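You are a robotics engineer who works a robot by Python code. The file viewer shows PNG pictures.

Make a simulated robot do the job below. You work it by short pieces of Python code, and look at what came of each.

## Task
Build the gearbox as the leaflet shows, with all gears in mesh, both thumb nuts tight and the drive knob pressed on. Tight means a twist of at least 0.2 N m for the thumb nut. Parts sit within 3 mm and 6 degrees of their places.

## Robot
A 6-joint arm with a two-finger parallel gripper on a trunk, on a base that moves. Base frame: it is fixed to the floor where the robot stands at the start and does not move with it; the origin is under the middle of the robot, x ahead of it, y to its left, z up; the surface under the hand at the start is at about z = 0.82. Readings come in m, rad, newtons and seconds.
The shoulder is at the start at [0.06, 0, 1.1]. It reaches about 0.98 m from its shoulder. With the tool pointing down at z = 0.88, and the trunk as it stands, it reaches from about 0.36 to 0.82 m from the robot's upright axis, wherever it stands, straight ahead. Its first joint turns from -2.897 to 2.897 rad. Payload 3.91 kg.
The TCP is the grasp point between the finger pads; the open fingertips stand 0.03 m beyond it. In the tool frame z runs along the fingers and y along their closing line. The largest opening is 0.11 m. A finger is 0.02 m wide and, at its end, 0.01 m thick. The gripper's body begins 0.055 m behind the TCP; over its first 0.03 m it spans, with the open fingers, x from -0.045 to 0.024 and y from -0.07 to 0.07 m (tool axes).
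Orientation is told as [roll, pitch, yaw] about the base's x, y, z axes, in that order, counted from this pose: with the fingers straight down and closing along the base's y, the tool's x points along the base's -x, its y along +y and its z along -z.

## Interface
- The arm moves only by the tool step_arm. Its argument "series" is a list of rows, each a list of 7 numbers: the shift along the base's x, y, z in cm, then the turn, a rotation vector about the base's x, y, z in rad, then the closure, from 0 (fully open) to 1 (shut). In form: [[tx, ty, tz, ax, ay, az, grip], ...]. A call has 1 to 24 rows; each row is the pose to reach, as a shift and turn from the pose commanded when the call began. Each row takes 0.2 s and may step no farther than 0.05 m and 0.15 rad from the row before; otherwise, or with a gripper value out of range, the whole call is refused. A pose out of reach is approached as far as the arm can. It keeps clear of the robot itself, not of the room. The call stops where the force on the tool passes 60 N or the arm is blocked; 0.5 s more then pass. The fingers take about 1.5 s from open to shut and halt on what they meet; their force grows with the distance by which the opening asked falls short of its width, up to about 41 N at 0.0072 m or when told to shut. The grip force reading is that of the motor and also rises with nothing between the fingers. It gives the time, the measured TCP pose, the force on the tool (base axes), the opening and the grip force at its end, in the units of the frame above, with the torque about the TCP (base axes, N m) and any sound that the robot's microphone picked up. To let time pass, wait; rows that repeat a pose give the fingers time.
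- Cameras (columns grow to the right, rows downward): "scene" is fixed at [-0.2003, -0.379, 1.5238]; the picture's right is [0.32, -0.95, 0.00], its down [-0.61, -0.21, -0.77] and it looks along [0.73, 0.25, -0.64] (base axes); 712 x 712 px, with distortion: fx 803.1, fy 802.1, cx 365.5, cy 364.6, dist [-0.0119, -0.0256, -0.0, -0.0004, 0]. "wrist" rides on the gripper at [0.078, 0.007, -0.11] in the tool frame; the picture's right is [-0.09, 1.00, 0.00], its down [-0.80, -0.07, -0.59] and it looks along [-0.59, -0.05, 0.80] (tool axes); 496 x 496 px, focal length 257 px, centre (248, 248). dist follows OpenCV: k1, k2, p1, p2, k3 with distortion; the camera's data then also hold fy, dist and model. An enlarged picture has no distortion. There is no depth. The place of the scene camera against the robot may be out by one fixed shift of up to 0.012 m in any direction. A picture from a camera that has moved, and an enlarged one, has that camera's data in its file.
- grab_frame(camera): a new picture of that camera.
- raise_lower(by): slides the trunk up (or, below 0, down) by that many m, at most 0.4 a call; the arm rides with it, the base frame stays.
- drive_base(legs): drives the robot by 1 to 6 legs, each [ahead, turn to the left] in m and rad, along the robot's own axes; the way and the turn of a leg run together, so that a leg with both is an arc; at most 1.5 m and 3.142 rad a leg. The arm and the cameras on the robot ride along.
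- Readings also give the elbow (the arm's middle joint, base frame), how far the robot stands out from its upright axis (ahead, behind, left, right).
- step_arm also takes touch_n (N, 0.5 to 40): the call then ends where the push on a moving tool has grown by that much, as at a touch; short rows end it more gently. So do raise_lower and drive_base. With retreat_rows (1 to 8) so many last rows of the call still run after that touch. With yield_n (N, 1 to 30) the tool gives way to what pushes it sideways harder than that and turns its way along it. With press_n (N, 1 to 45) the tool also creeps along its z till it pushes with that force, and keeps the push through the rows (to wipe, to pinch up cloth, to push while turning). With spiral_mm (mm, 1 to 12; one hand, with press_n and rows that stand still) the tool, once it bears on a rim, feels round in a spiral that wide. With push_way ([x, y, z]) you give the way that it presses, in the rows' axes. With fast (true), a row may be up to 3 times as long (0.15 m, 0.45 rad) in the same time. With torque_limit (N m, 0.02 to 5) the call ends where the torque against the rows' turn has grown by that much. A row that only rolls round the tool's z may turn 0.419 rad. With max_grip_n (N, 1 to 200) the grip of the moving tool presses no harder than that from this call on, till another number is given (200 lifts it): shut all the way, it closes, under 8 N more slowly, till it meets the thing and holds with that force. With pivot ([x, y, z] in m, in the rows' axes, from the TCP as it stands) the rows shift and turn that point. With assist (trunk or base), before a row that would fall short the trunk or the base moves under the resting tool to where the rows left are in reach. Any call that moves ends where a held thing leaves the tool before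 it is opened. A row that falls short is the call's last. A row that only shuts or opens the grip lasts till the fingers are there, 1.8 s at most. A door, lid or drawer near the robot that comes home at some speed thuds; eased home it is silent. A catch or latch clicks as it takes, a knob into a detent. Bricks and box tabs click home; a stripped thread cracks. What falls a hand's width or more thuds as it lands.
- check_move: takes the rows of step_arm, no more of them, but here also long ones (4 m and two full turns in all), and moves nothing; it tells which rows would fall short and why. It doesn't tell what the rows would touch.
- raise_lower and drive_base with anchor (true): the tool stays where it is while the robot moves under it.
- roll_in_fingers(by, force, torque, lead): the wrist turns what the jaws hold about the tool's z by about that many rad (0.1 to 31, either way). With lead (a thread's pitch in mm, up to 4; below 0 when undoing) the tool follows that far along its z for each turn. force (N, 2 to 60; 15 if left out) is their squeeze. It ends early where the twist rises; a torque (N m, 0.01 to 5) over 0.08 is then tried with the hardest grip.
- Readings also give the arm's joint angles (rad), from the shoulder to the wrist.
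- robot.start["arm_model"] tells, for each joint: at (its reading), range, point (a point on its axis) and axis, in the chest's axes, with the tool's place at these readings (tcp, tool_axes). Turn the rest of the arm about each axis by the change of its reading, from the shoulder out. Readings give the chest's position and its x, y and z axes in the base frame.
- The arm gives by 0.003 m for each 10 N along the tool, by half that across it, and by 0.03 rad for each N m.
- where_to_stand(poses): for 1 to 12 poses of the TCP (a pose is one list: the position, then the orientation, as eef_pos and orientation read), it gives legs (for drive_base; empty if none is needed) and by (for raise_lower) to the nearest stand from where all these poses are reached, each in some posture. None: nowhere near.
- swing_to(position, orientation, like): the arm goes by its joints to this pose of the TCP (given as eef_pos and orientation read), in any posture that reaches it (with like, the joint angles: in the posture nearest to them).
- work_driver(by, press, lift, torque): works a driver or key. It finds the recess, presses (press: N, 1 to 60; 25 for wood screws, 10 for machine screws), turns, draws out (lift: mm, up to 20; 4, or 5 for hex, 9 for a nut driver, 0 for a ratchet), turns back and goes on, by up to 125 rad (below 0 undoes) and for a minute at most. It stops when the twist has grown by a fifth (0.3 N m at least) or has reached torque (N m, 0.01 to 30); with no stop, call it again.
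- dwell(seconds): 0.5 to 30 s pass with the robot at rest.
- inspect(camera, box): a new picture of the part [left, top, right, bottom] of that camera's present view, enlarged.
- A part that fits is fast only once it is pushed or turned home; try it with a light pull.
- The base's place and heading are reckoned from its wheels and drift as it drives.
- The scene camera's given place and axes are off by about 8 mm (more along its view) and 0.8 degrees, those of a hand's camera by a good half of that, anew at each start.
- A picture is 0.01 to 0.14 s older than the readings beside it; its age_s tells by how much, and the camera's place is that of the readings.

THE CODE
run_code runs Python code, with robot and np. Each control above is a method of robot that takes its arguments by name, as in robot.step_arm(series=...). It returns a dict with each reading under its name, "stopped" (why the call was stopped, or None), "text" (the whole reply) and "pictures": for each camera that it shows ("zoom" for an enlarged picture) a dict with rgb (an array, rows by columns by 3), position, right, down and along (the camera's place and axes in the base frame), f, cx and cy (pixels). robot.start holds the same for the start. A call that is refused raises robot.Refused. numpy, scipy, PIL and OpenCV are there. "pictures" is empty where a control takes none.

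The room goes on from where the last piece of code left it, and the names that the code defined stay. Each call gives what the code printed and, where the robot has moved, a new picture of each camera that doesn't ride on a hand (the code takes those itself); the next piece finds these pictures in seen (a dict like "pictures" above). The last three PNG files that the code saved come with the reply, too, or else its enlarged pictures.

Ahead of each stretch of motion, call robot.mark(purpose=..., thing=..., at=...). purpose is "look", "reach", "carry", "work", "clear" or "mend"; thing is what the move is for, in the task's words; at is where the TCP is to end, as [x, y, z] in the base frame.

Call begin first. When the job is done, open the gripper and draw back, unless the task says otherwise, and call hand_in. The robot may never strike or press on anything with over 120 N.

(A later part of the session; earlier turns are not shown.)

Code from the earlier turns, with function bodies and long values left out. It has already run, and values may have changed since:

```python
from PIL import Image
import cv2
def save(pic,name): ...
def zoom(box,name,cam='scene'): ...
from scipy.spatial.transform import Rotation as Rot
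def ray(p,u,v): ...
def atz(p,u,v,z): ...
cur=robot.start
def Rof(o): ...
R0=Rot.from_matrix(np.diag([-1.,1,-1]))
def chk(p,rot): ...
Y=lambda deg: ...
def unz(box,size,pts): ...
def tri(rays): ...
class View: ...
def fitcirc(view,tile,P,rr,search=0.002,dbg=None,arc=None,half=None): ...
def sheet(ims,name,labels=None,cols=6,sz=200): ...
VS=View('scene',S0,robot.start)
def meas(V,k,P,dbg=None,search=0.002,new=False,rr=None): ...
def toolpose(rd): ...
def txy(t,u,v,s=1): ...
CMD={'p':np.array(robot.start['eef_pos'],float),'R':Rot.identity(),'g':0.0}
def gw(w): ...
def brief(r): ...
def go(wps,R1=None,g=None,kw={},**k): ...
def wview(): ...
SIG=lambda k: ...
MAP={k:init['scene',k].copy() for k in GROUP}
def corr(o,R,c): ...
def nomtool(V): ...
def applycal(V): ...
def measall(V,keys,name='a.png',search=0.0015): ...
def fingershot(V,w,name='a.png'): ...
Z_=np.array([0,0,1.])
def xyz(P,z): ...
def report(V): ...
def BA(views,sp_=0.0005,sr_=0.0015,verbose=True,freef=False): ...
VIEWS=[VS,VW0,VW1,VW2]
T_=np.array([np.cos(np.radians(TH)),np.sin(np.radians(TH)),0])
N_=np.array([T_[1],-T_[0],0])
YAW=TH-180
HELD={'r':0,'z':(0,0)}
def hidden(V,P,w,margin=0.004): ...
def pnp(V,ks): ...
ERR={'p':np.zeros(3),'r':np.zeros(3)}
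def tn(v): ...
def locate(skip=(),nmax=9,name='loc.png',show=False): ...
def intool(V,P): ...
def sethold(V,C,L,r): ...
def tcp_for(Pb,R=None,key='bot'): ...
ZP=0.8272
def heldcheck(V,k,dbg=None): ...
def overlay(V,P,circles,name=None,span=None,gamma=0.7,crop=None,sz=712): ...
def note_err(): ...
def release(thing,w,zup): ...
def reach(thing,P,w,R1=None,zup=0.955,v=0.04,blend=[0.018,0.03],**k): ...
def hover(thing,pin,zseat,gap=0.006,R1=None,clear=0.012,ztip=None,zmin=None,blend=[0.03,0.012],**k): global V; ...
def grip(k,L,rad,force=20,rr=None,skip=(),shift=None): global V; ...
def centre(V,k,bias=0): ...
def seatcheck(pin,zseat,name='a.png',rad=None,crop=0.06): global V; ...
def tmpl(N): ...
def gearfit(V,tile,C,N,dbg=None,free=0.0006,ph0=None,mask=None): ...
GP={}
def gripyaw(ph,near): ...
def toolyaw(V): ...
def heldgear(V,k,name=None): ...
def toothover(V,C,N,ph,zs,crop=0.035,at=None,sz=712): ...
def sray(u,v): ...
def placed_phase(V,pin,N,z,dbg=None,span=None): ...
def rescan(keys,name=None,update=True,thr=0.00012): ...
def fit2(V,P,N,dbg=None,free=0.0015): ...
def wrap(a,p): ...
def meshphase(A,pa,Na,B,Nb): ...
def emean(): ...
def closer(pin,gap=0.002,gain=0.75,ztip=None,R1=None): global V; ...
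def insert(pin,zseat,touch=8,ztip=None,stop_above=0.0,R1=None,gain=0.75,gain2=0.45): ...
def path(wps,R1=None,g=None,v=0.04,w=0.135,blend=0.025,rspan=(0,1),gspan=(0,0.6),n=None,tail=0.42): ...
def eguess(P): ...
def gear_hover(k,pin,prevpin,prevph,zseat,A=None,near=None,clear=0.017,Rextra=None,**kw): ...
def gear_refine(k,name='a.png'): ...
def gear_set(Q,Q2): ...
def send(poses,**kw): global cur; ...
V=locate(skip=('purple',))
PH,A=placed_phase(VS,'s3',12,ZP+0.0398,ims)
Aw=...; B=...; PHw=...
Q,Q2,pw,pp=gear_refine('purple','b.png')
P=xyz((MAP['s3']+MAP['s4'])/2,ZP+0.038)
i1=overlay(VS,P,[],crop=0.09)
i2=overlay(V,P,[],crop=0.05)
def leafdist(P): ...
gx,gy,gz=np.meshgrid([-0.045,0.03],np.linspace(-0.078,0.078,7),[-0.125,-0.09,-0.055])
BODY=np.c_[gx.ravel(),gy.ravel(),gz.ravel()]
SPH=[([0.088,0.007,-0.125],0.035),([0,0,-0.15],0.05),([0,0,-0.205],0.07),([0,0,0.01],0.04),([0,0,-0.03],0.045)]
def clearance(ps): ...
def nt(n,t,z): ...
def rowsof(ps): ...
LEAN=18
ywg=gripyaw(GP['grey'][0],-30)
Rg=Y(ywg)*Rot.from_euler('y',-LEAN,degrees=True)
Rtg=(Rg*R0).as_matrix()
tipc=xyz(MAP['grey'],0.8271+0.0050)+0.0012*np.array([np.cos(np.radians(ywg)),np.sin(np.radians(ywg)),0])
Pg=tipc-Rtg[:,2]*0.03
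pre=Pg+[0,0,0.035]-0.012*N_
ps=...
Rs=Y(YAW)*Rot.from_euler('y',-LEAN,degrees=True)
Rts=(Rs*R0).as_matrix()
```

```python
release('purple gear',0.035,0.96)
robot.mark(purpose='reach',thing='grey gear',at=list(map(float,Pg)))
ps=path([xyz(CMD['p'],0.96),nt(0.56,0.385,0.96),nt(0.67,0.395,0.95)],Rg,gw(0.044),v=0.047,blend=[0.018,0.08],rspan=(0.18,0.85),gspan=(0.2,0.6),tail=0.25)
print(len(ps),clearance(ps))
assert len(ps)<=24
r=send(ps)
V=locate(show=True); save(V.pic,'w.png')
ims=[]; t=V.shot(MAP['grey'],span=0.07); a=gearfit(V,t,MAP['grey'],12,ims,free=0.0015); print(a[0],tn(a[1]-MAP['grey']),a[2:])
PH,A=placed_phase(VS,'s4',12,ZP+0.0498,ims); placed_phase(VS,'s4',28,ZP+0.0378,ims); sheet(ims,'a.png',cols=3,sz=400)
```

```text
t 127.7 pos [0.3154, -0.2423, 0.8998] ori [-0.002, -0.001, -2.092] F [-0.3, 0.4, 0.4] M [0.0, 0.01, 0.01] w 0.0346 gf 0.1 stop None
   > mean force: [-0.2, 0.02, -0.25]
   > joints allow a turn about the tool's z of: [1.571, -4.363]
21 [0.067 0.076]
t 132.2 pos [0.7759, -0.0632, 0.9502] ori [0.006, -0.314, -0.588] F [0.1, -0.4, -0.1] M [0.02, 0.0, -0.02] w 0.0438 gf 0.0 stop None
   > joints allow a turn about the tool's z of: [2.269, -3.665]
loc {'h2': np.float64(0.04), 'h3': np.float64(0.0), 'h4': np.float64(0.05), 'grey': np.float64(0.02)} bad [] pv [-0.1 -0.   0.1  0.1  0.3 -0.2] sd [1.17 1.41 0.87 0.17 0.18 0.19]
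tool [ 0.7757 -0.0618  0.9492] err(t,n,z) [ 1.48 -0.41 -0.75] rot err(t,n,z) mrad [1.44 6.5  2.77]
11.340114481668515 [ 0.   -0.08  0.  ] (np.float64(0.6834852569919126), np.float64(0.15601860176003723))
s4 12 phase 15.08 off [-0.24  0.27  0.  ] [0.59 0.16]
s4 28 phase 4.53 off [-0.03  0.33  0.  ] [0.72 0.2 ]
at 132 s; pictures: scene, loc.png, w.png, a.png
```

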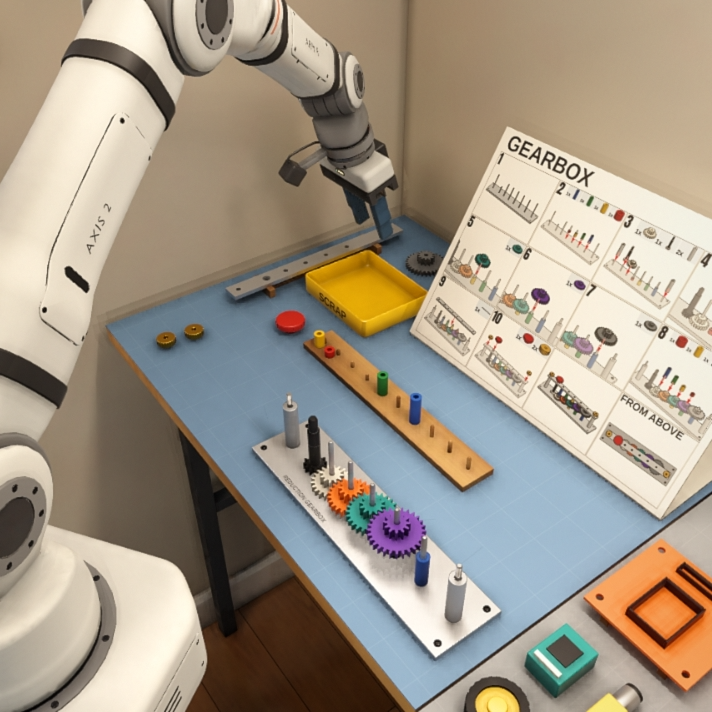

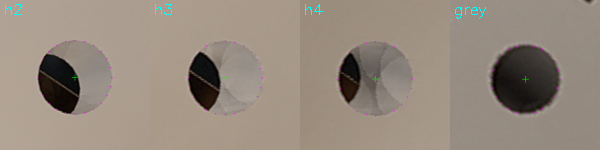

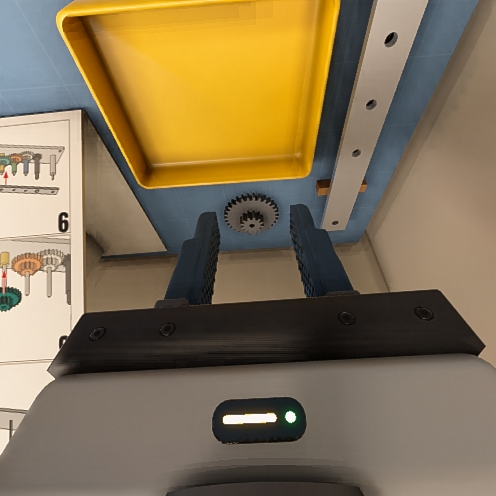

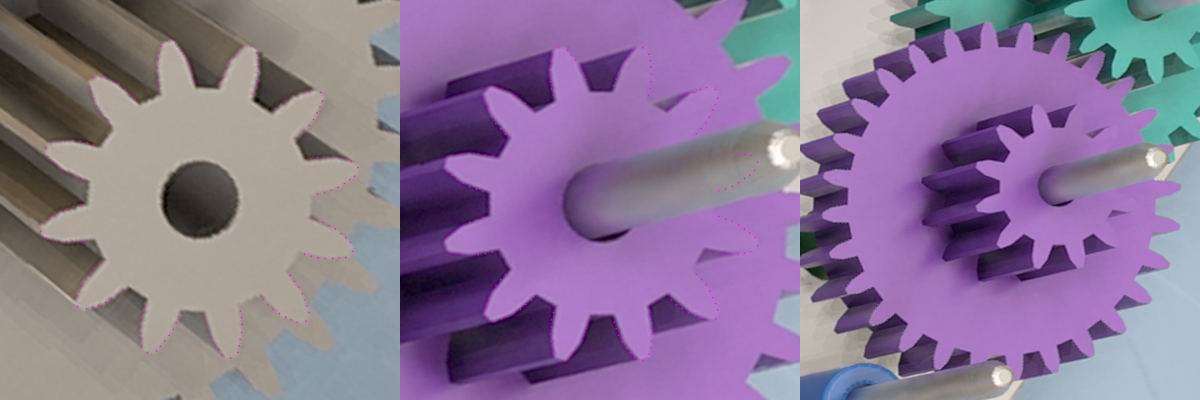

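```python
VIEWS.append(V); VG=V
ub=(MAP['hR']-MAP['hL']); print(np.linalg.norm(ub)); ub/=np.linalg.norm(ub); vb=np.cross(Z_,ub); print(np.degrees(np.arctan2(ub[1],ub[0])))
h5=MAP['hL']+ub*0.238
i1=overlay(V,h5,[(h5,0.0037),(MAP['h4'],0.0037),(MAP['hR'],0.0037)],span=0.12)
t=VS.shot(MAP['hL']+ub*0.02); ts=t
def dots(Vv,t,pts,gamma=0.6):
    im=np.ascontiguousarray(np.clip(255*(t['rgb']/255.)**gamma,0,255).astype(np.uint8))
    for P in pts:
        q=Vv.xy(P)*t['f']+[t['cx'],t['cy']]-0.5; cv2.circle(im,(int(round(q[0])),int(round(q[1]))),2,(255,0,255),-1)
    return im
pts=[MAP['hL']+ub*a+vb*b+[0,0,c] for a in(-0.012,0.02,0.04) for b in(-0.012,0.012) for c in(0,-0.008)]
i2=dots(VS,t,pts)
sheet([i1,i2],'a.png',cols=2,sz=712)
t=V.shot(MAP['h3'],span=0.06); Image.fromarray(dots(V,t,[MAP['h3']+ub*a+vb*b+[0,0,c] for a in(-0.02,0,0.02) for b in(-0.012,0.012) for c in(0,-0.008)])).save('b.png')
```

```text
0.2864029635733597
-33.970660989787135
at 132 s; pictures: a.png, b.png
```

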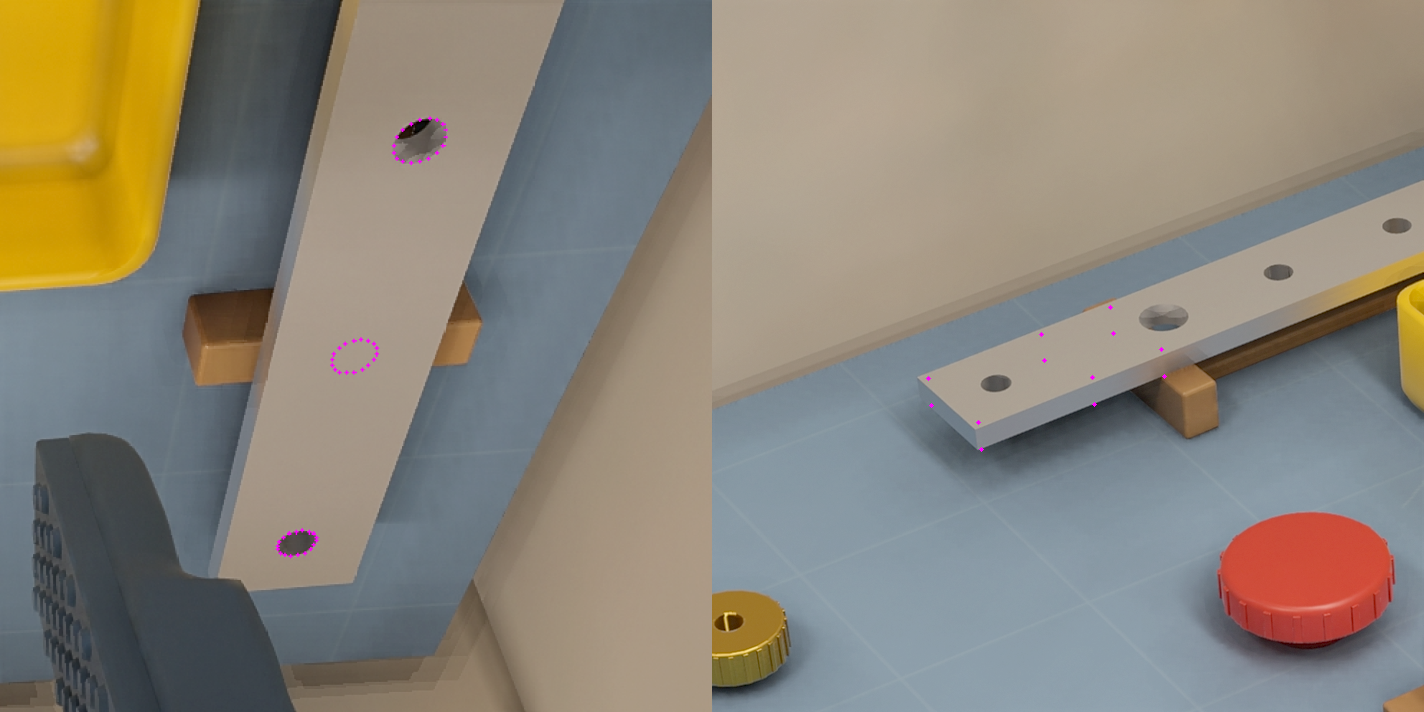

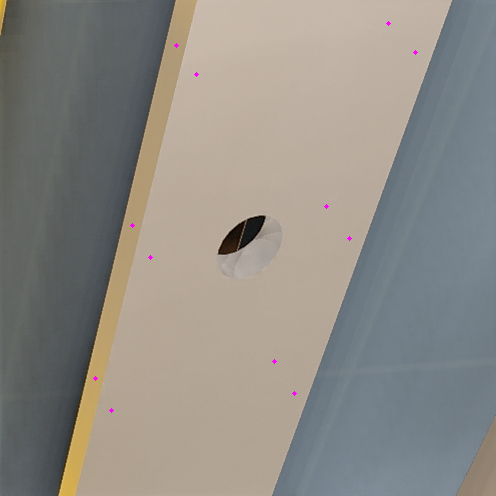

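```python
tg=Pg+[0,0,0.002]-emean()
ps=path([xyz(tg-0.008*N_,0.91),tg],Rg,gw(0.042),v=0.035,blend=0.035); print(len(ps),clearance(ps))
r=send(ps)
V=locate(show=True); save(V.pic,'w.png')
print('tool - grasp',tn(V.tool[0]-Pg),'grey in tool',intool(V,MAP['grey'])*1000)
t=V.shot(MAP['grey'],span=0.07); save(t,'a.png'); print(r['joint angles'])
```

```text
7 [0.038 0.046]
t 134.0 pos [0.8579, -0.1203, 0.8643] ori [-0.003, -0.314, -0.588] F [-0.4, 0.0, 0.0] M [0.04, 0.0, 0.01] w 0.0417 gf 0.1 stop None
   > joints allow a turn about the tool's z of: [2.443, -3.491]
loc {'grey': np.float64(0.01), 'hR': np.float64(0.01)} bad [] pv [-0.   0.  -0.   1.3  0.9 -0.3] sd [1.31 1.39 1.28 0.16 0.11 0.15]
tool [ 0.8586 -0.1195  0.8629] err(t,n,z) [ 1.98 -0.7  -0.77] rot err(t,n,z) mrad [-0.4  -1.59  1.75]
tool - grasp [ 1.91 -0.27  2.3 ] grey in tool [-0.4924 -1.8907 25.2739]
[0.113, 1.3, 0.0, 0.679, -0.187, 0.892, 0.572]
at 134 s; pictures: scene, loc.png, w.png, a.png
```

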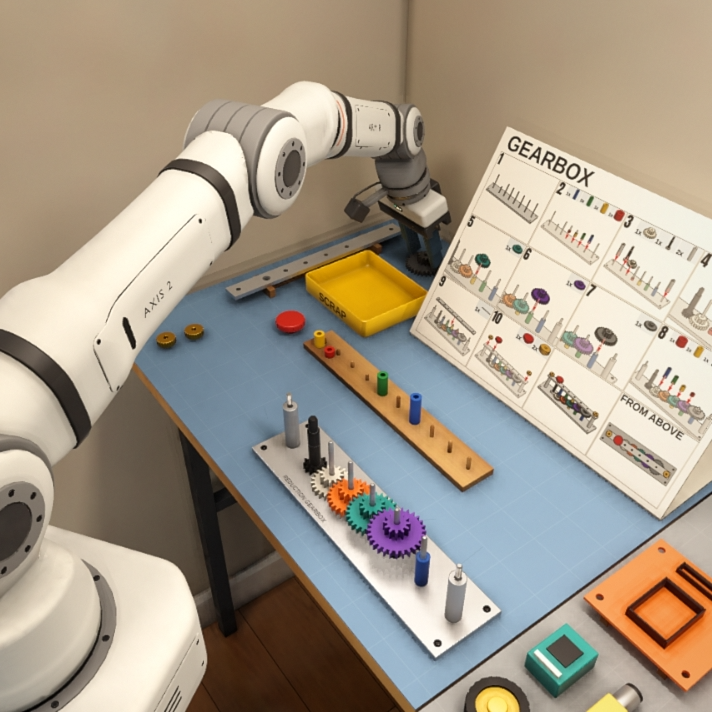

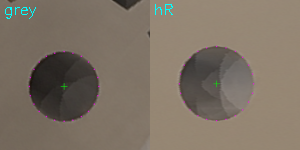

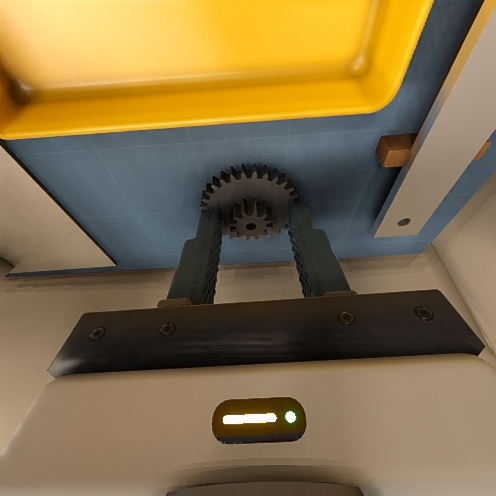

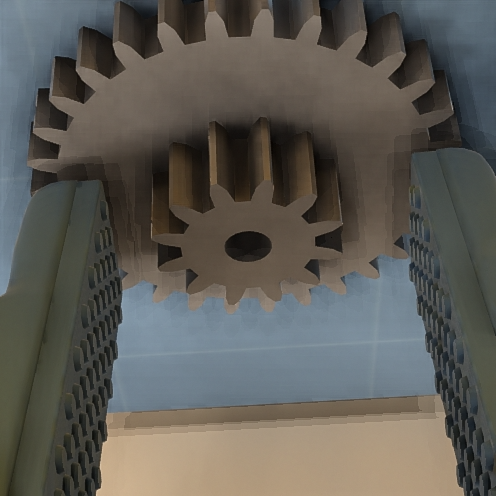

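```python
t,d=grip('grey',0.0197,0.033,force=25,shift=0.9*(Pg-V.tool[0]))
heldgear(V,'grey'); Q,Q2,pw,pp=gear_refine('grey'); save(t,'b.png'); print(tn(Q-MAP['grey']),tn(Q2-MAP['grey']))
```

```text
t 135.3 pos [0.8574, -0.1209, 0.8612] ori [-0.003, -0.314, -0.588] F [-0.7, 0.1, -0.7] M [0.02, 0.02, -0.02] w 0.0257 gf 24.0 stop None
   > joints allow a turn about the tool's z of: [2.443, -3.491]
loc {'hR': np.float64(0.01)} bad [] pv [ 0.1 -0.2 -0.1  0.4  0.1  0.6] sd [1.5  1.49 1.49 0.73 0.13 0.48]
tool [ 0.856  -0.1207  0.8613] err(t,n,z) [ 1.33 -2.37 -0.35] rot err(t,n,z) mrad [ 0.41 -2.71  1.07]
part moved [-0.5   0.17  0.  ] r 3.38 0.97 0.015
held top in tool [-2.6036 -0.0444 24.2032]
held pinion 11.31 [-0.02 -0.02  0.  ] [0.65 0.15] wheel 5.39 [-0.02 -0.   -0.  ] [0.51 0.14] tool yaw -33.53
N 30 phase scene/wrist 5.36 5.45 score 0.37 0.51 Q-P [ 0.03 -0.92  1.09] miss 0.36
N 12 phase scene/wrist 11.46 11.41 score 0.23 0.63 Q-P [ 0.03 -0.92  0.92] miss 0.29
[ -0.47  -0.74 -10.91] [-0.47 -0.74  0.92]
at 135 s; pictures: scene, a.png, b.png
```

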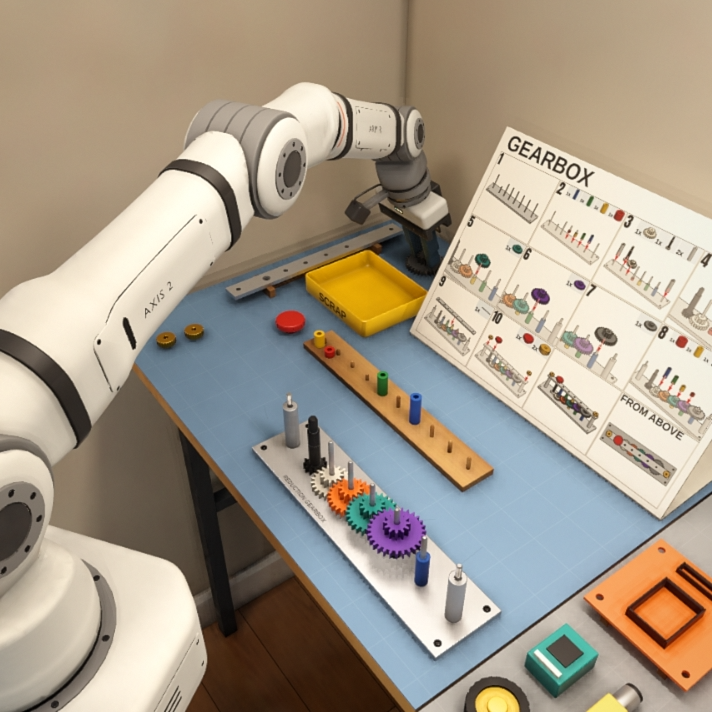

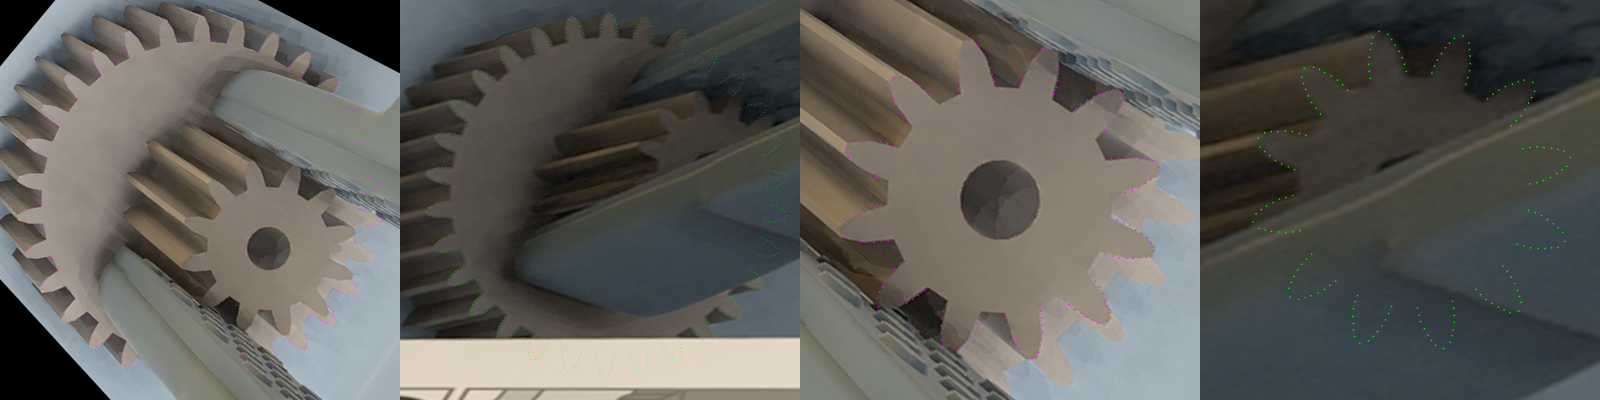

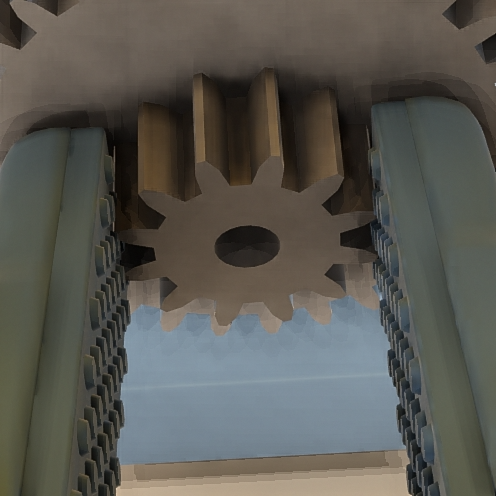

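```python
want=meshphase(A,PH,12,MAP['s5'],30); yw=YAW+wrap(want-HELD['ph'][1]-YAW,12); print(want,yw)
R1=Y(yw)*Rot.from_euler('y',-LEAN,degrees=True)
ERR['r']=np.zeros(3)
tg=tcp_for(MAP['s5']+[0,0,0.007],R1)-emean(); zu=tg[2]+0.018
robot.mark(purpose='carry',thing='grey gear',at=list(map(float,tcp_for(xyz(MAP['s5'],ZP+0.04),R1))))
ps=path([xyz(CMD['p'],0.93)-0.004*N_,nt(0.57,0.385,zu),xyz(tg,zu),tg],R1,v=0.049,blend=[0.035,0.09,0.014],rspan=(0.38,0.85),tail=0.3)
print(len(ps),clearance(ps)); print(robot.check_move(series=rowsof(ps[:24]))['text'])
assert len(ps)<=24
r=send(ps)
V=locate(); note_err(); save(V.pic,'w.png')
B=V.tool[0]+V.tool[1]@HELD['bot']; print('bottom - tip',tn(B-MAP['s5']))
t,d=heldcheck(V,'grey'); Q,Q2,pw,pp=gear_refine('grey')
ims=[]; PHw,Aw=placed_phase(V,'s4',12,ZP+0.0498,ims); print('want',meshphase(Aw,PHw,12,MAP['s5'],30))
```

```text
4.165385272310225 -130.7543517488779
33 [0.036 0.046]
every row is in reach
Traceback (most recent call last):
  File "code65", line 9, in <module>
    assert len(ps)<=24
           ^^^^^^^^^^^
AssertionError
at 135 s; pictures: scene
```

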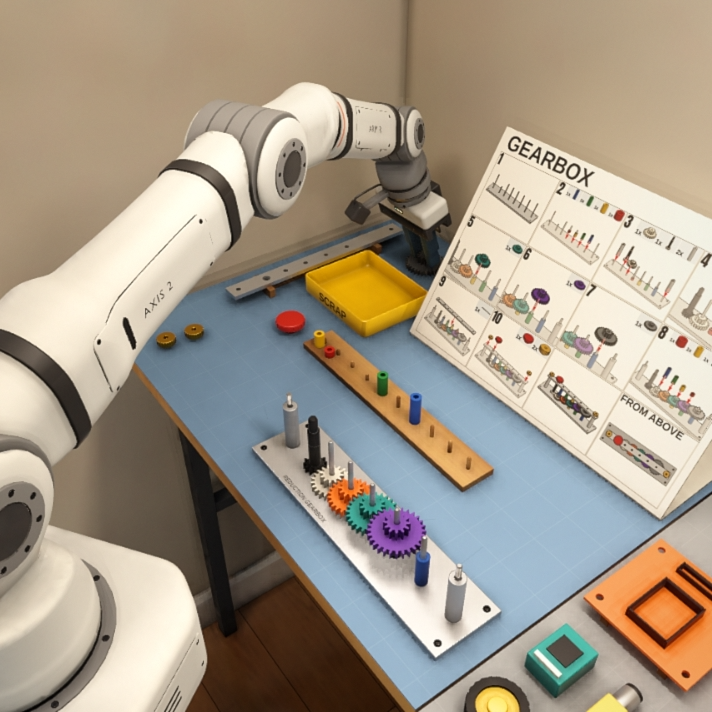

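```python
yw+=12; R1=Y(yw)*Rot.from_euler('y',-LEAN,degrees=True)
tg=tcp_for(MAP['s5']+[0,0,0.007],R1)-emean(); zu=tg[2]+0.018
ps=path([xyz(CMD['p'],0.93)-0.004*N_,nt(0.57,0.385,zu),xyz(tg,zu),tg],R1,v=0.049,w=0.145,blend=[0.035,0.09,0.014],rspan=(0.3,0.87),tail=0.33)
print(len(ps),clearance(ps))
assert len(ps)<=24 and clearance(ps)[0]>0.03
r=send(ps)
V=locate(); note_err(); save(V.pic,'w.png')
B=V.tool[0]+V.tool[1]@HELD['bot']; print('bottom - tip',tn(B-MAP['s5']))
t,d=heldcheck(V,'grey'); Q,Q2,pw,pp=gear_refine('grey')
ims=[]; PHw,Aw=placed_phase(V,'s4',12,ZP+0.0498,ims); print('want',meshphase(Aw,PHw,12,MAP['s5'],30))
```

```text
22 [0.036 0.046]
t 140.0 pos [0.2952, -0.2676, 0.9463] ori [-0.003, -0.312, -2.071] F [-0.1, -0.2, -0.3] M [-0.01, 0.0, -0.03] w 0.0257 gf 23.9 stop None
   > joints allow a turn about the tool's z of: [0.873, -5.061]
loc {'s3': np.float64(0.06), 's4': np.float64(0.04)} bad [] pv [ 0.  -0.2 -0.9  1.  -0.3 -0.7] sd [1.5  1.5  1.46 0.12 0.16 0.33]
tool [ 0.2951 -0.2692  0.9447] err(t,n,z) [-1.41 -0.66 -2.51] rot err(t,n,z) mrad [1.9  2.09 2.33]
bottom - tip [-1.39 -0.29  5.54]
held moved [ 0.05  0.01 -0.02] r 3.34 1.53 0.021
N 30 phase scene/wrist 10.07 4.29 score 0.32 0.55 Q-P [ 0.46 -0.61  0.02] miss 1.31
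N 12 phase scene/wrist 16.09 16.25 score 0.53 0.64 Q-P [ 1.88 -0.18  1.4 ] miss 0.07
s4 12 phase 15.2 off [0.01 0.33 0.  ] [0.59 0.16]
want 4.019863460942055
at 140 s; pictures: scene, w.png, a.png
```

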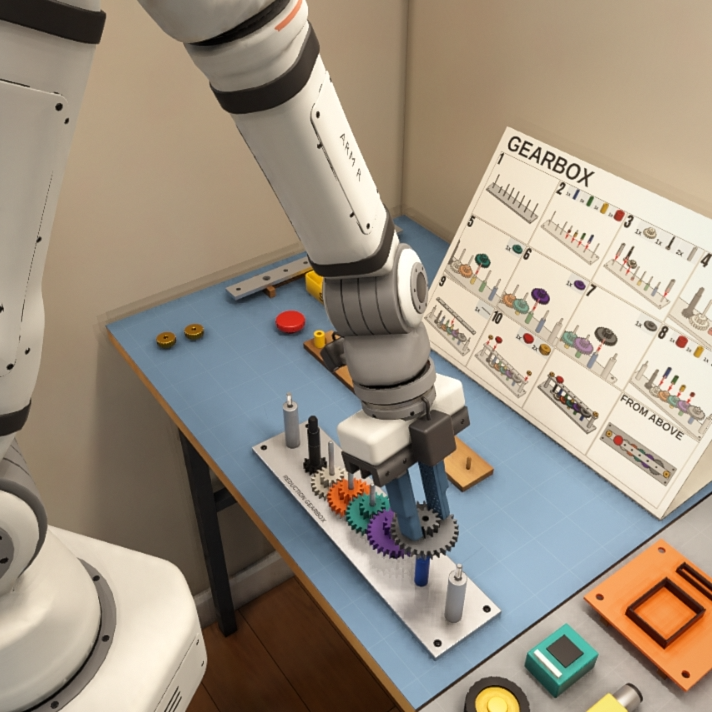

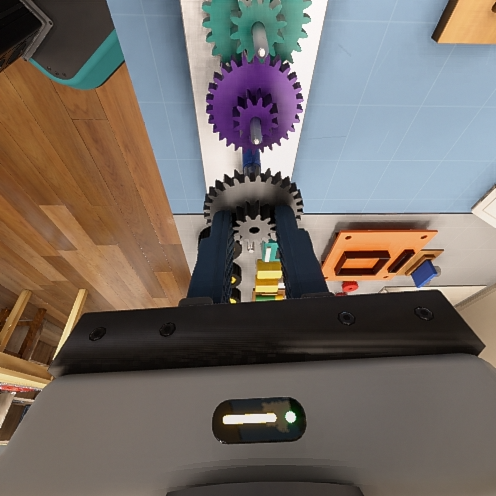

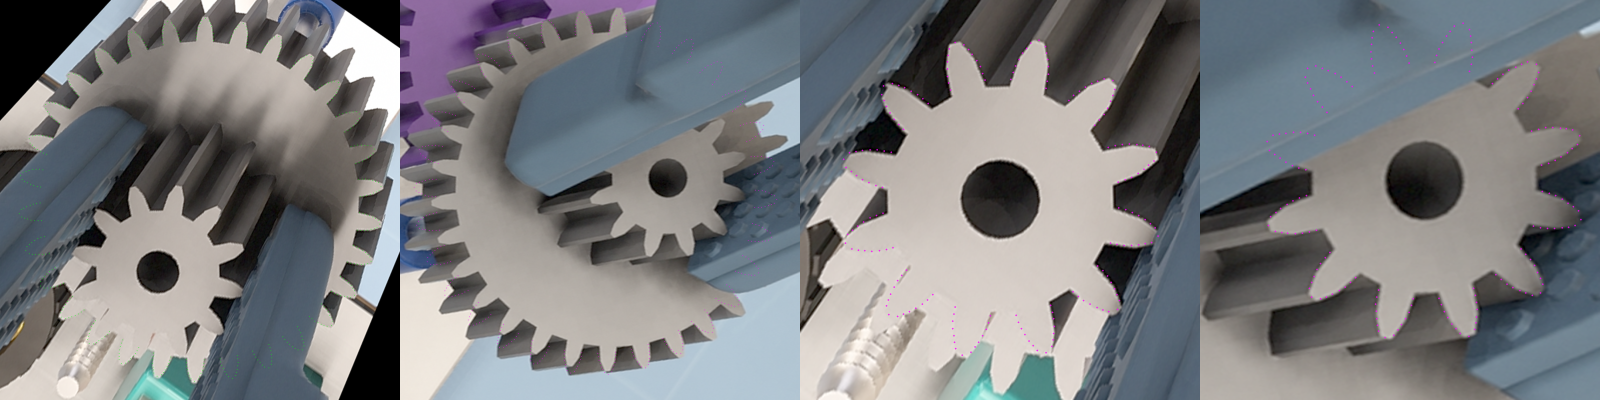

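```python
gear_set(Q2-[0,0,0.012],Q2)
Q,Q2,pw,pp=gear_refine('grey'); print('wheel-pinion',tn(Q-Q2)); gear_set(Q,Q2)
B=V.tool[0]+V.tool[1]@HELD['bot']; print('bottom - tip',tn(B-MAP['s5']))
```

```text
held [-1.2347 -0.0087 22.289 ] [ 4.8101  0.0239 41.0387]
N 30 phase scene/wrist 4.25 4.38 score 0.58 0.56 Q-P [-0.02  0.07  0.27] miss 0.05
N 12 phase scene/wrist 16.35 16.36 score 0.53 0.64 Q-P [-0.07  0.02 -0.  ] miss 0.11
wheel-pinion [  0.05   0.05 -11.73]
held [-1.3208  0.0296 22.1785] [ 4.7471  0.0883 40.9206]
bottom - tip [ 0.44 -0.42  7.07]
at 140 s; pictures: a.png
```

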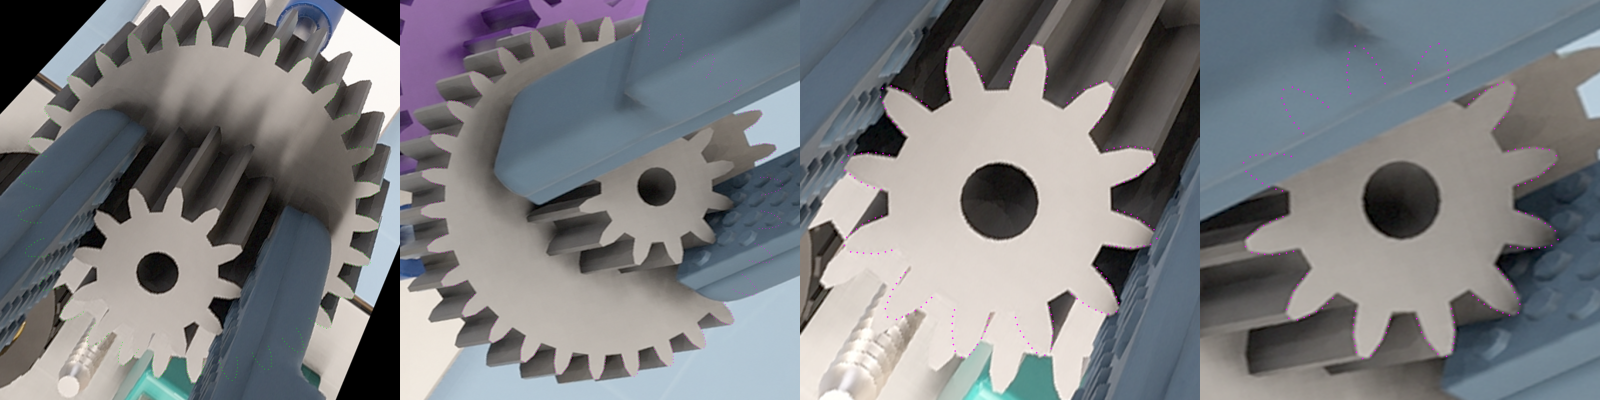

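```python
r=insert('s5',ZP+0.04,touch=6,stop_above=0.0002,gain=0.6,gain2=0.4)
e=seatcheck('s5',ZP+0.04,name=None); Q,Q2,pw,pp=gear_refine('grey','b.png'); print('top above seat',tn(Q2-xyz(MAP['s5'],ZP+0.04)))
P=xyz((MAP['s4']+MAP['s5'])/2,ZP+0.048); i1=overlay(VS,P,[],crop=0.1); i2=overlay(V,P,[],crop=0.05); sheet([i1,i2],'a.png',cols=2,sz=650)
```

```text
t 142.1 pos [0.2952, -0.2696, 0.9089] ori [-0.003, -0.312, -2.071] F [0.6, 0.3, 0.2] M [0.03, -0.01, 0.03] w 0.0257 gf 23.7 stop None
   > joints allow a turn about the tool's z of: [0.698, -5.236]
loc {'s3': np.float64(0.03), 's4': np.float64(0.06), 's5': np.float64(0.04)} bad [] pv [ 0.2 -0.2  0.4  1.2 -0.1 -0.1] sd [1.48 1.49 1.   0.08 0.13 0.16]
tool [ 0.2959 -0.2693  0.9089] err(t,n,z) [ 0.28 -0.29 -0.62] rot err(t,n,z) mrad [2.04 1.57 1.48]
bottom - seat [0.82 0.23 1.27]
N 30 phase scene/wrist 4.23 4.22 score 0.56 0.54 Q-P [-0.48  0.01 -0.33] miss 0.02
N 12 phase scene/wrist 16.04 16.38 score 0.52 0.63 Q-P [-0.53 -0.03 -0.57] miss 0.01
top above seat [ 0.28  0.17 20.41]
at 142 s; pictures: scene, b.png, a.png
```

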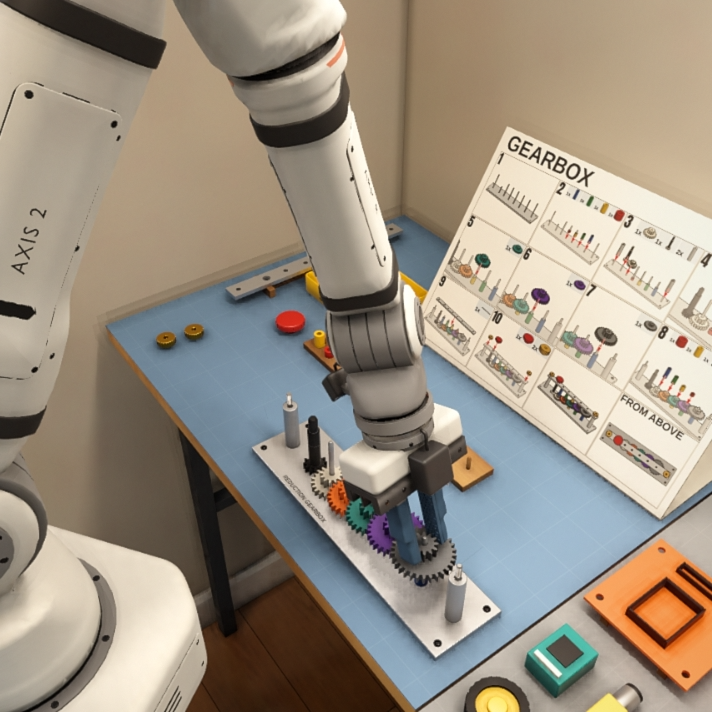

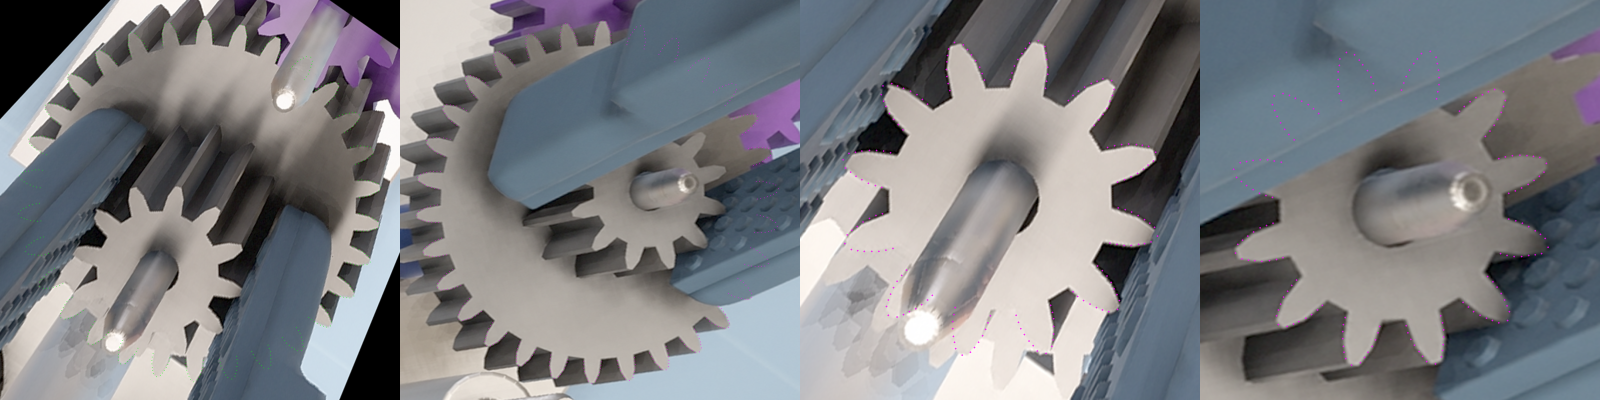

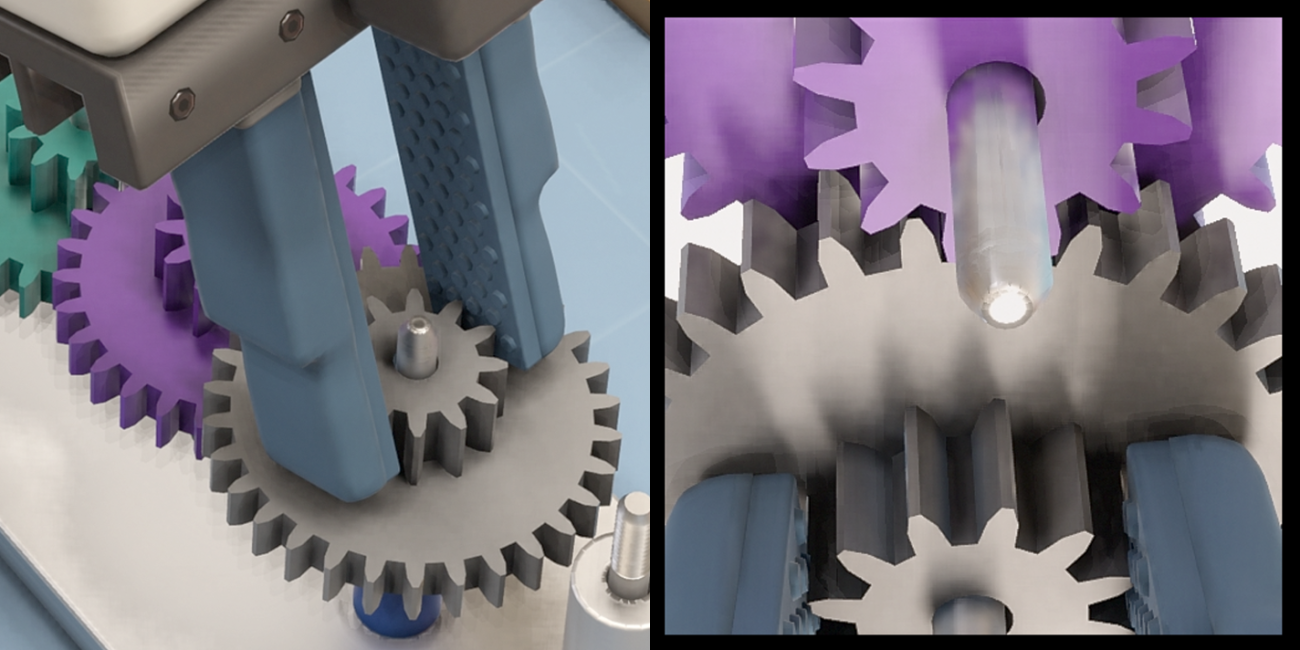

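```python
release('grey gear',0.035,0.957)
r=reach('blue spacer',xyz(MAP['b1'],0.881),0.025,Y(YAW),zup=0.957,gspan=(0.3,0.6),rspan=(0.22,0.7),blend=[0.016,0.03])
rescan(['y1','r1','g1'])
V=locate(skip=('b1',)); note_err(); save(V.pic,'w.png')
C,rs,sc,rms=meas(V,'b1',MAP['b1'],new=True); print(tn(C-MAP['b1']),sc,'b1 in tool',intool(V,C)*1000)
ims=[]; placed_phase(VS,'s5',12,ZP+0.0598,ims); placed_phase(VS,'s5',30,ZP+0.0478,ims); sheet(ims,'a.png',cols=3,sz=400)
```

```text
t 143.1 pos [0.2952, -0.2695, 0.9089] ori [-0.003, -0.312, -2.071] F [0.2, 0.1, 0.7] M [0.0, -0.05, 0.0] w 0.0348 gf 0.0 stop None
   > mean force: [-0.15, 0.0, -0.04]
   > joints allow a turn about the tool's z of: [0.698, -5.236]
t 146.2 pos [0.5078, -0.2069, 0.8824] ori [0.002, -0.001, -2.183] F [-0.5, 0.3, -0.3] M [-0.01, -0.03, -0.02] w 0.0248 gf 0.1 stop None
   > joints allow a turn about the tool's z of: [1.222, -4.712]
y1 [-0.36  0.17] 0.68 0.027  | r1 [-0.34  0.17] 0.7 0.027  | g1 [-0.31  0.18] 0.85 0.022  | 
loc {'g1': np.float64(0.02), 'kLf': np.float64(0.16)} bad [] pv [ 0.  -0.1 -0.4  1.6  0.1 -0. ] sd [1.47 1.49 1.44 0.17 0.14 0.6 ]
tool [ 0.5088 -0.2072  0.8809] err(t,n,z) [ 0.51 -1.37 -1.2 ] rot err(t,n,z) mrad [-2.41 -1.15  3.4 ]
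[0.12 0.05 0.  ] 0.8836739751122068 b1 in tool [-0.3768  0.9649 11.6724]
s5 12 phase 16.28 off [0.21 0.03 0.  ] [0.65 0.16]
s5 30 phase 4.21 off [0.44 0.14 0.  ] [0.72 0.19]
at 146 s; pictures: scene, w.png, a.png
```

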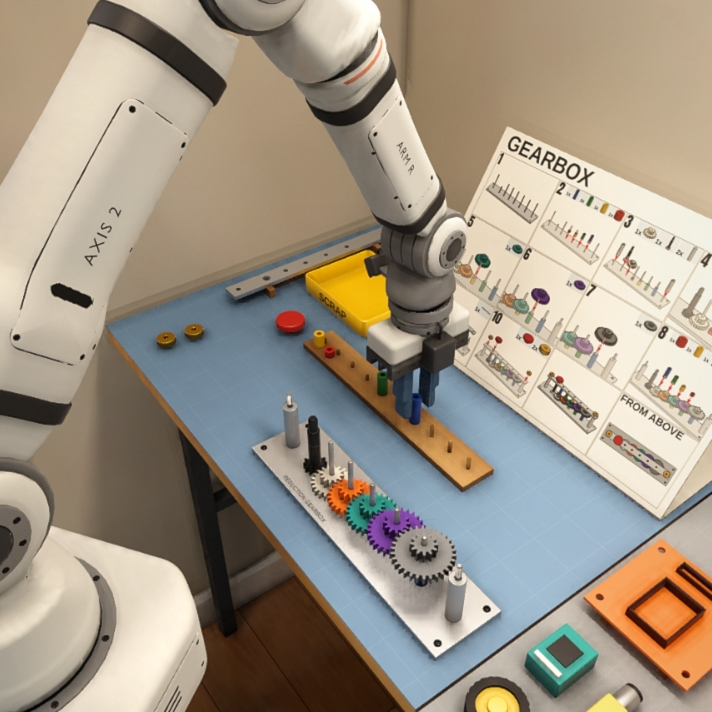

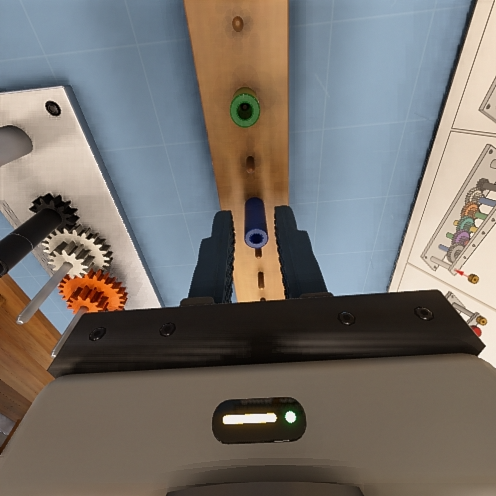

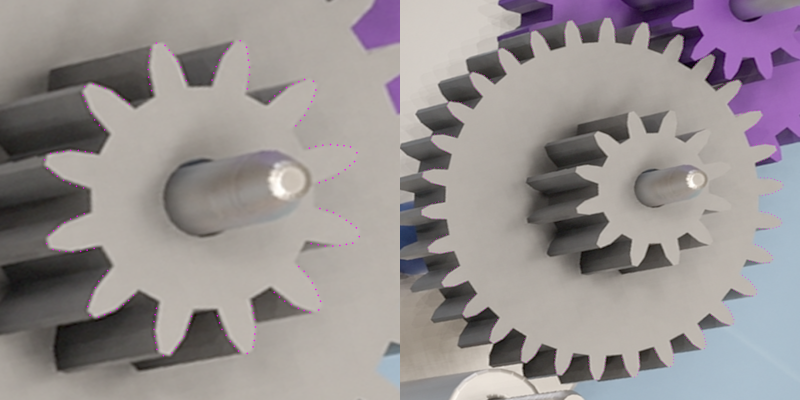

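```python
def held_views(k,B,rad=0.007,pin=None,name='a.png'):
    t,d=heldcheck(V,k)
    i1=overlay(V,B,[(B,rad),(V.tool[0]+V.tool[1]@HELD['top'],rad)],span=0.055)
    i2=overlay(VS,B,[(B+[0,0,0.0004],rad)],crop=0.04)
    sheet([i1,i2],name,cols=2,sz=600)
t,d=grip('b1',0.040,0.007,shift=0.6*centre(V,'b1'))
if 0.012<cur['width']<0.0145 and abs(HELD['top'][1])<0.0005:
    B=hover('blue spacer','s1',ZP+0.0198,gap=0.005,clear=0.015)
    held_views('b1',B)
```

```text
t 147.2 pos [0.5086, -0.2073, 0.8817] ori [0.002, -0.001, -2.183] F [-0.8, -0.1, 0.4] M [-0.02, 0.01, -0.01] w 0.0136 gf 17.3 stop None
   > joints allow a turn about the tool's z of: [1.222, -4.712]
loc {'g1': np.float64(0.02), 'kLf': np.float64(0.14)} bad [] pv [ 0.  -0.1 -0.3  0.7 -0.4  0.1] sd [1.47 1.49 1.44 0.17 0.14 0.6 ]
tool [ 0.5092 -0.2085  0.8817] err(t,n,z) [ 0.02 -0.89 -0.44] rot err(t,n,z) mrad [-4.38 -1.97  3.36]
part moved [-0.02  0.22  0.  ] r 3.47 0.86 0.018
held top in tool [ 0.287   0.0499 12.4271]
t 149.5 pos [0.3811, -0.148, 0.9553] ori [0.002, -0.001, -2.183] F [-0.2, -0.8, 0.4] M [-0.04, 0.03, 0.0] w 0.0135 gf 17.8 stop None
   > joints allow a turn about the tool's z of: [1.222, -4.712]
loc {'pL': np.float64(0.01), 'g1': np.float64(0.05), 'kLf': np.float64(0.05), 'kLn': np.float64(0.1)} bad [] pv [-0.1 -0.7 -0.7  1.3  0.1  0.8] sd [1.36 1.41 1.   0.13 0.11 0.41]
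tool [ 0.3819 -0.1492  0.9546] err(t,n,z) [ 0.81  0.04 -1.13] rot err(t,n,z) mrad [-3.88 -0.48  3.18]
bottom - tip [0.87 0.49 5.01]
held moved [ 0.01 -0.   -0.  ] r 3.45 1.04 0.014
at 149 s; pictures: scene, a.png
```

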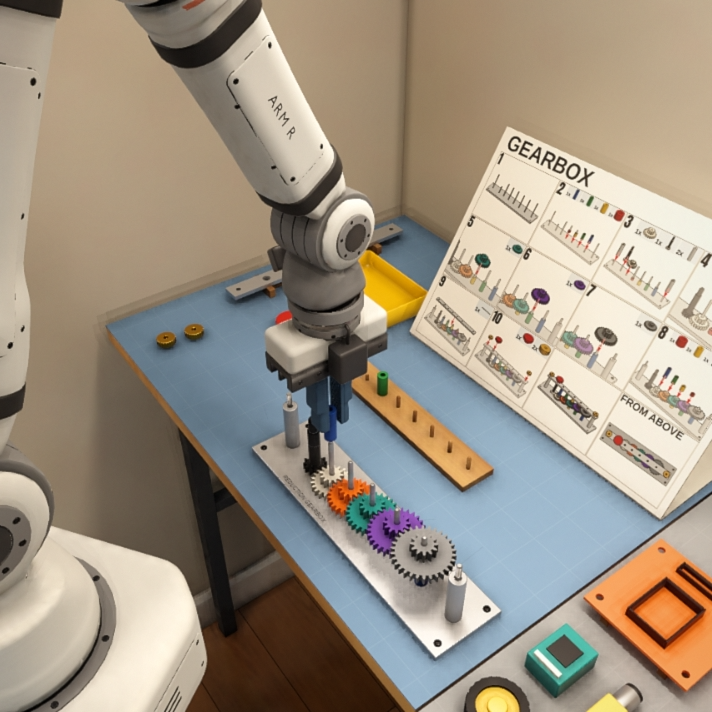

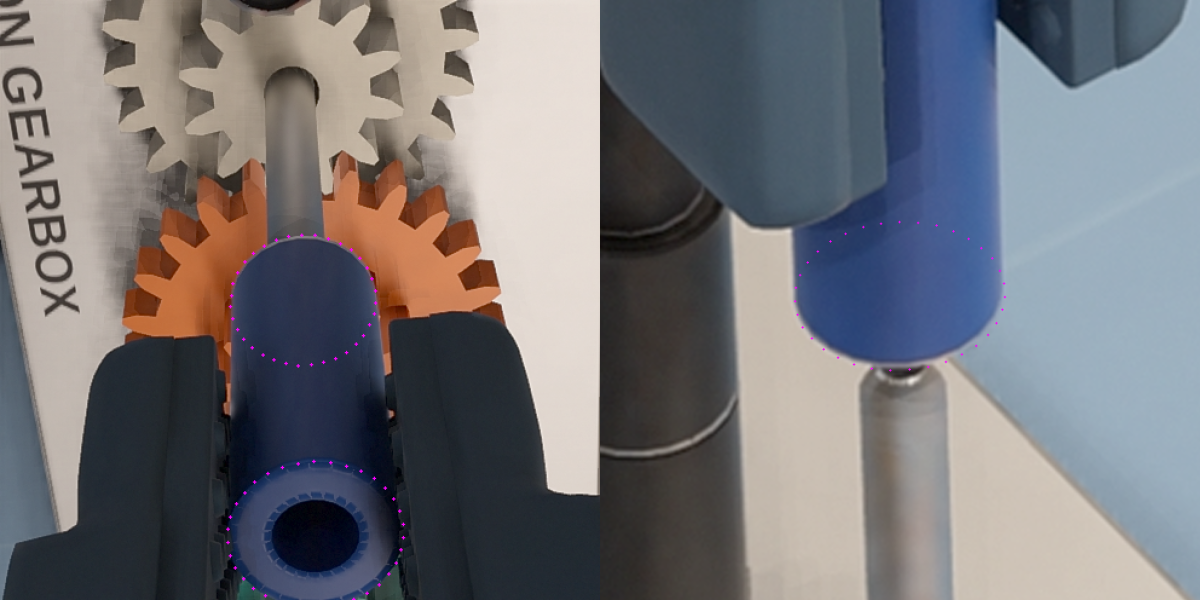

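```python
r=insert('s1',ZP+0.0198,stop_above=-0.0002,gain=0.7,gain2=0.5)
e=seatcheck('s1',ZP+0.0198)
if abs(e[2])<1.5:
    release('blue spacer',0.024,0.955)
    r=reach('green spacer',xyz(MAP['g1'],0.872),0.024)
    V=locate(skip=('g1',)); note_err(); save(V.pic,'w.png')
    C,rs,sc,rms=meas(V,'g1',MAP['g1'],new=True); print(tn(C-MAP['g1']),sc,'g1 in tool',intool(V,C)*1000)
```

```text
t 152.7 pos [0.3808, -0.1505, 0.9003] ori [0.002, -0.001, -2.183] F [0.0, -0.5, 0.4] M [0.01, -0.02, 0.03] w 0.0135 gf 16.6 stop None
   > joints allow a turn about the tool's z of: [1.222, -4.712]
loc {'pL': np.float64(0.05), 's1': np.float64(0.04), 'kLf': np.float64(0.12), 'kLn': np.float64(0.15)} bad [] pv [ 0.2 -0.1 -1.9 -0.  -1.6  0.4] sd [1.4  1.41 1.2  0.07 0.07 0.15]
tool [ 0.3808 -0.1497  0.8993] err(t,n,z) [ 0.22 -0.35 -1.02] rot err(t,n,z) mrad [-2.62 -1.23  3.12]
bottom - seat [-0.25 -0.21 -0.09]
t 153.2 pos [0.3808, -0.1505, 0.9001] ori [0.002, -0.001, -2.182] F [-0.1, -0.4, 0.1] M [0.0, 0.0, -0.01] w 0.0242 gf 0.1 stop None
   > mean force: [0.14, -0.47, 0.33]
   > joints allow a turn about the tool's z of: [1.222, -4.712]
t 156.1 pos [0.5468, -0.1546, 0.8715] ori [0.002, -0.001, -2.182] F [0.8, 0.3, -0.4] M [0.01, -0.04, -0.02] w 0.0242 gf 0.0 stop None
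   > joints allow a turn about the tool's z of: [1.047, -4.887]
no features
tool [ 0.5453 -0.155   0.8714] err(t,n,z) [ 0.23 -1.33 -1.78] rot err(t,n,z) mrad [-3.56 -1.03  3.05]
[-0.34 -1.02  0.  ] 1.0047201909688388 g1 in tool [-0.5066 -0.1835 12.0483]
at 156 s; pictures: scene, a.png, w.png
```

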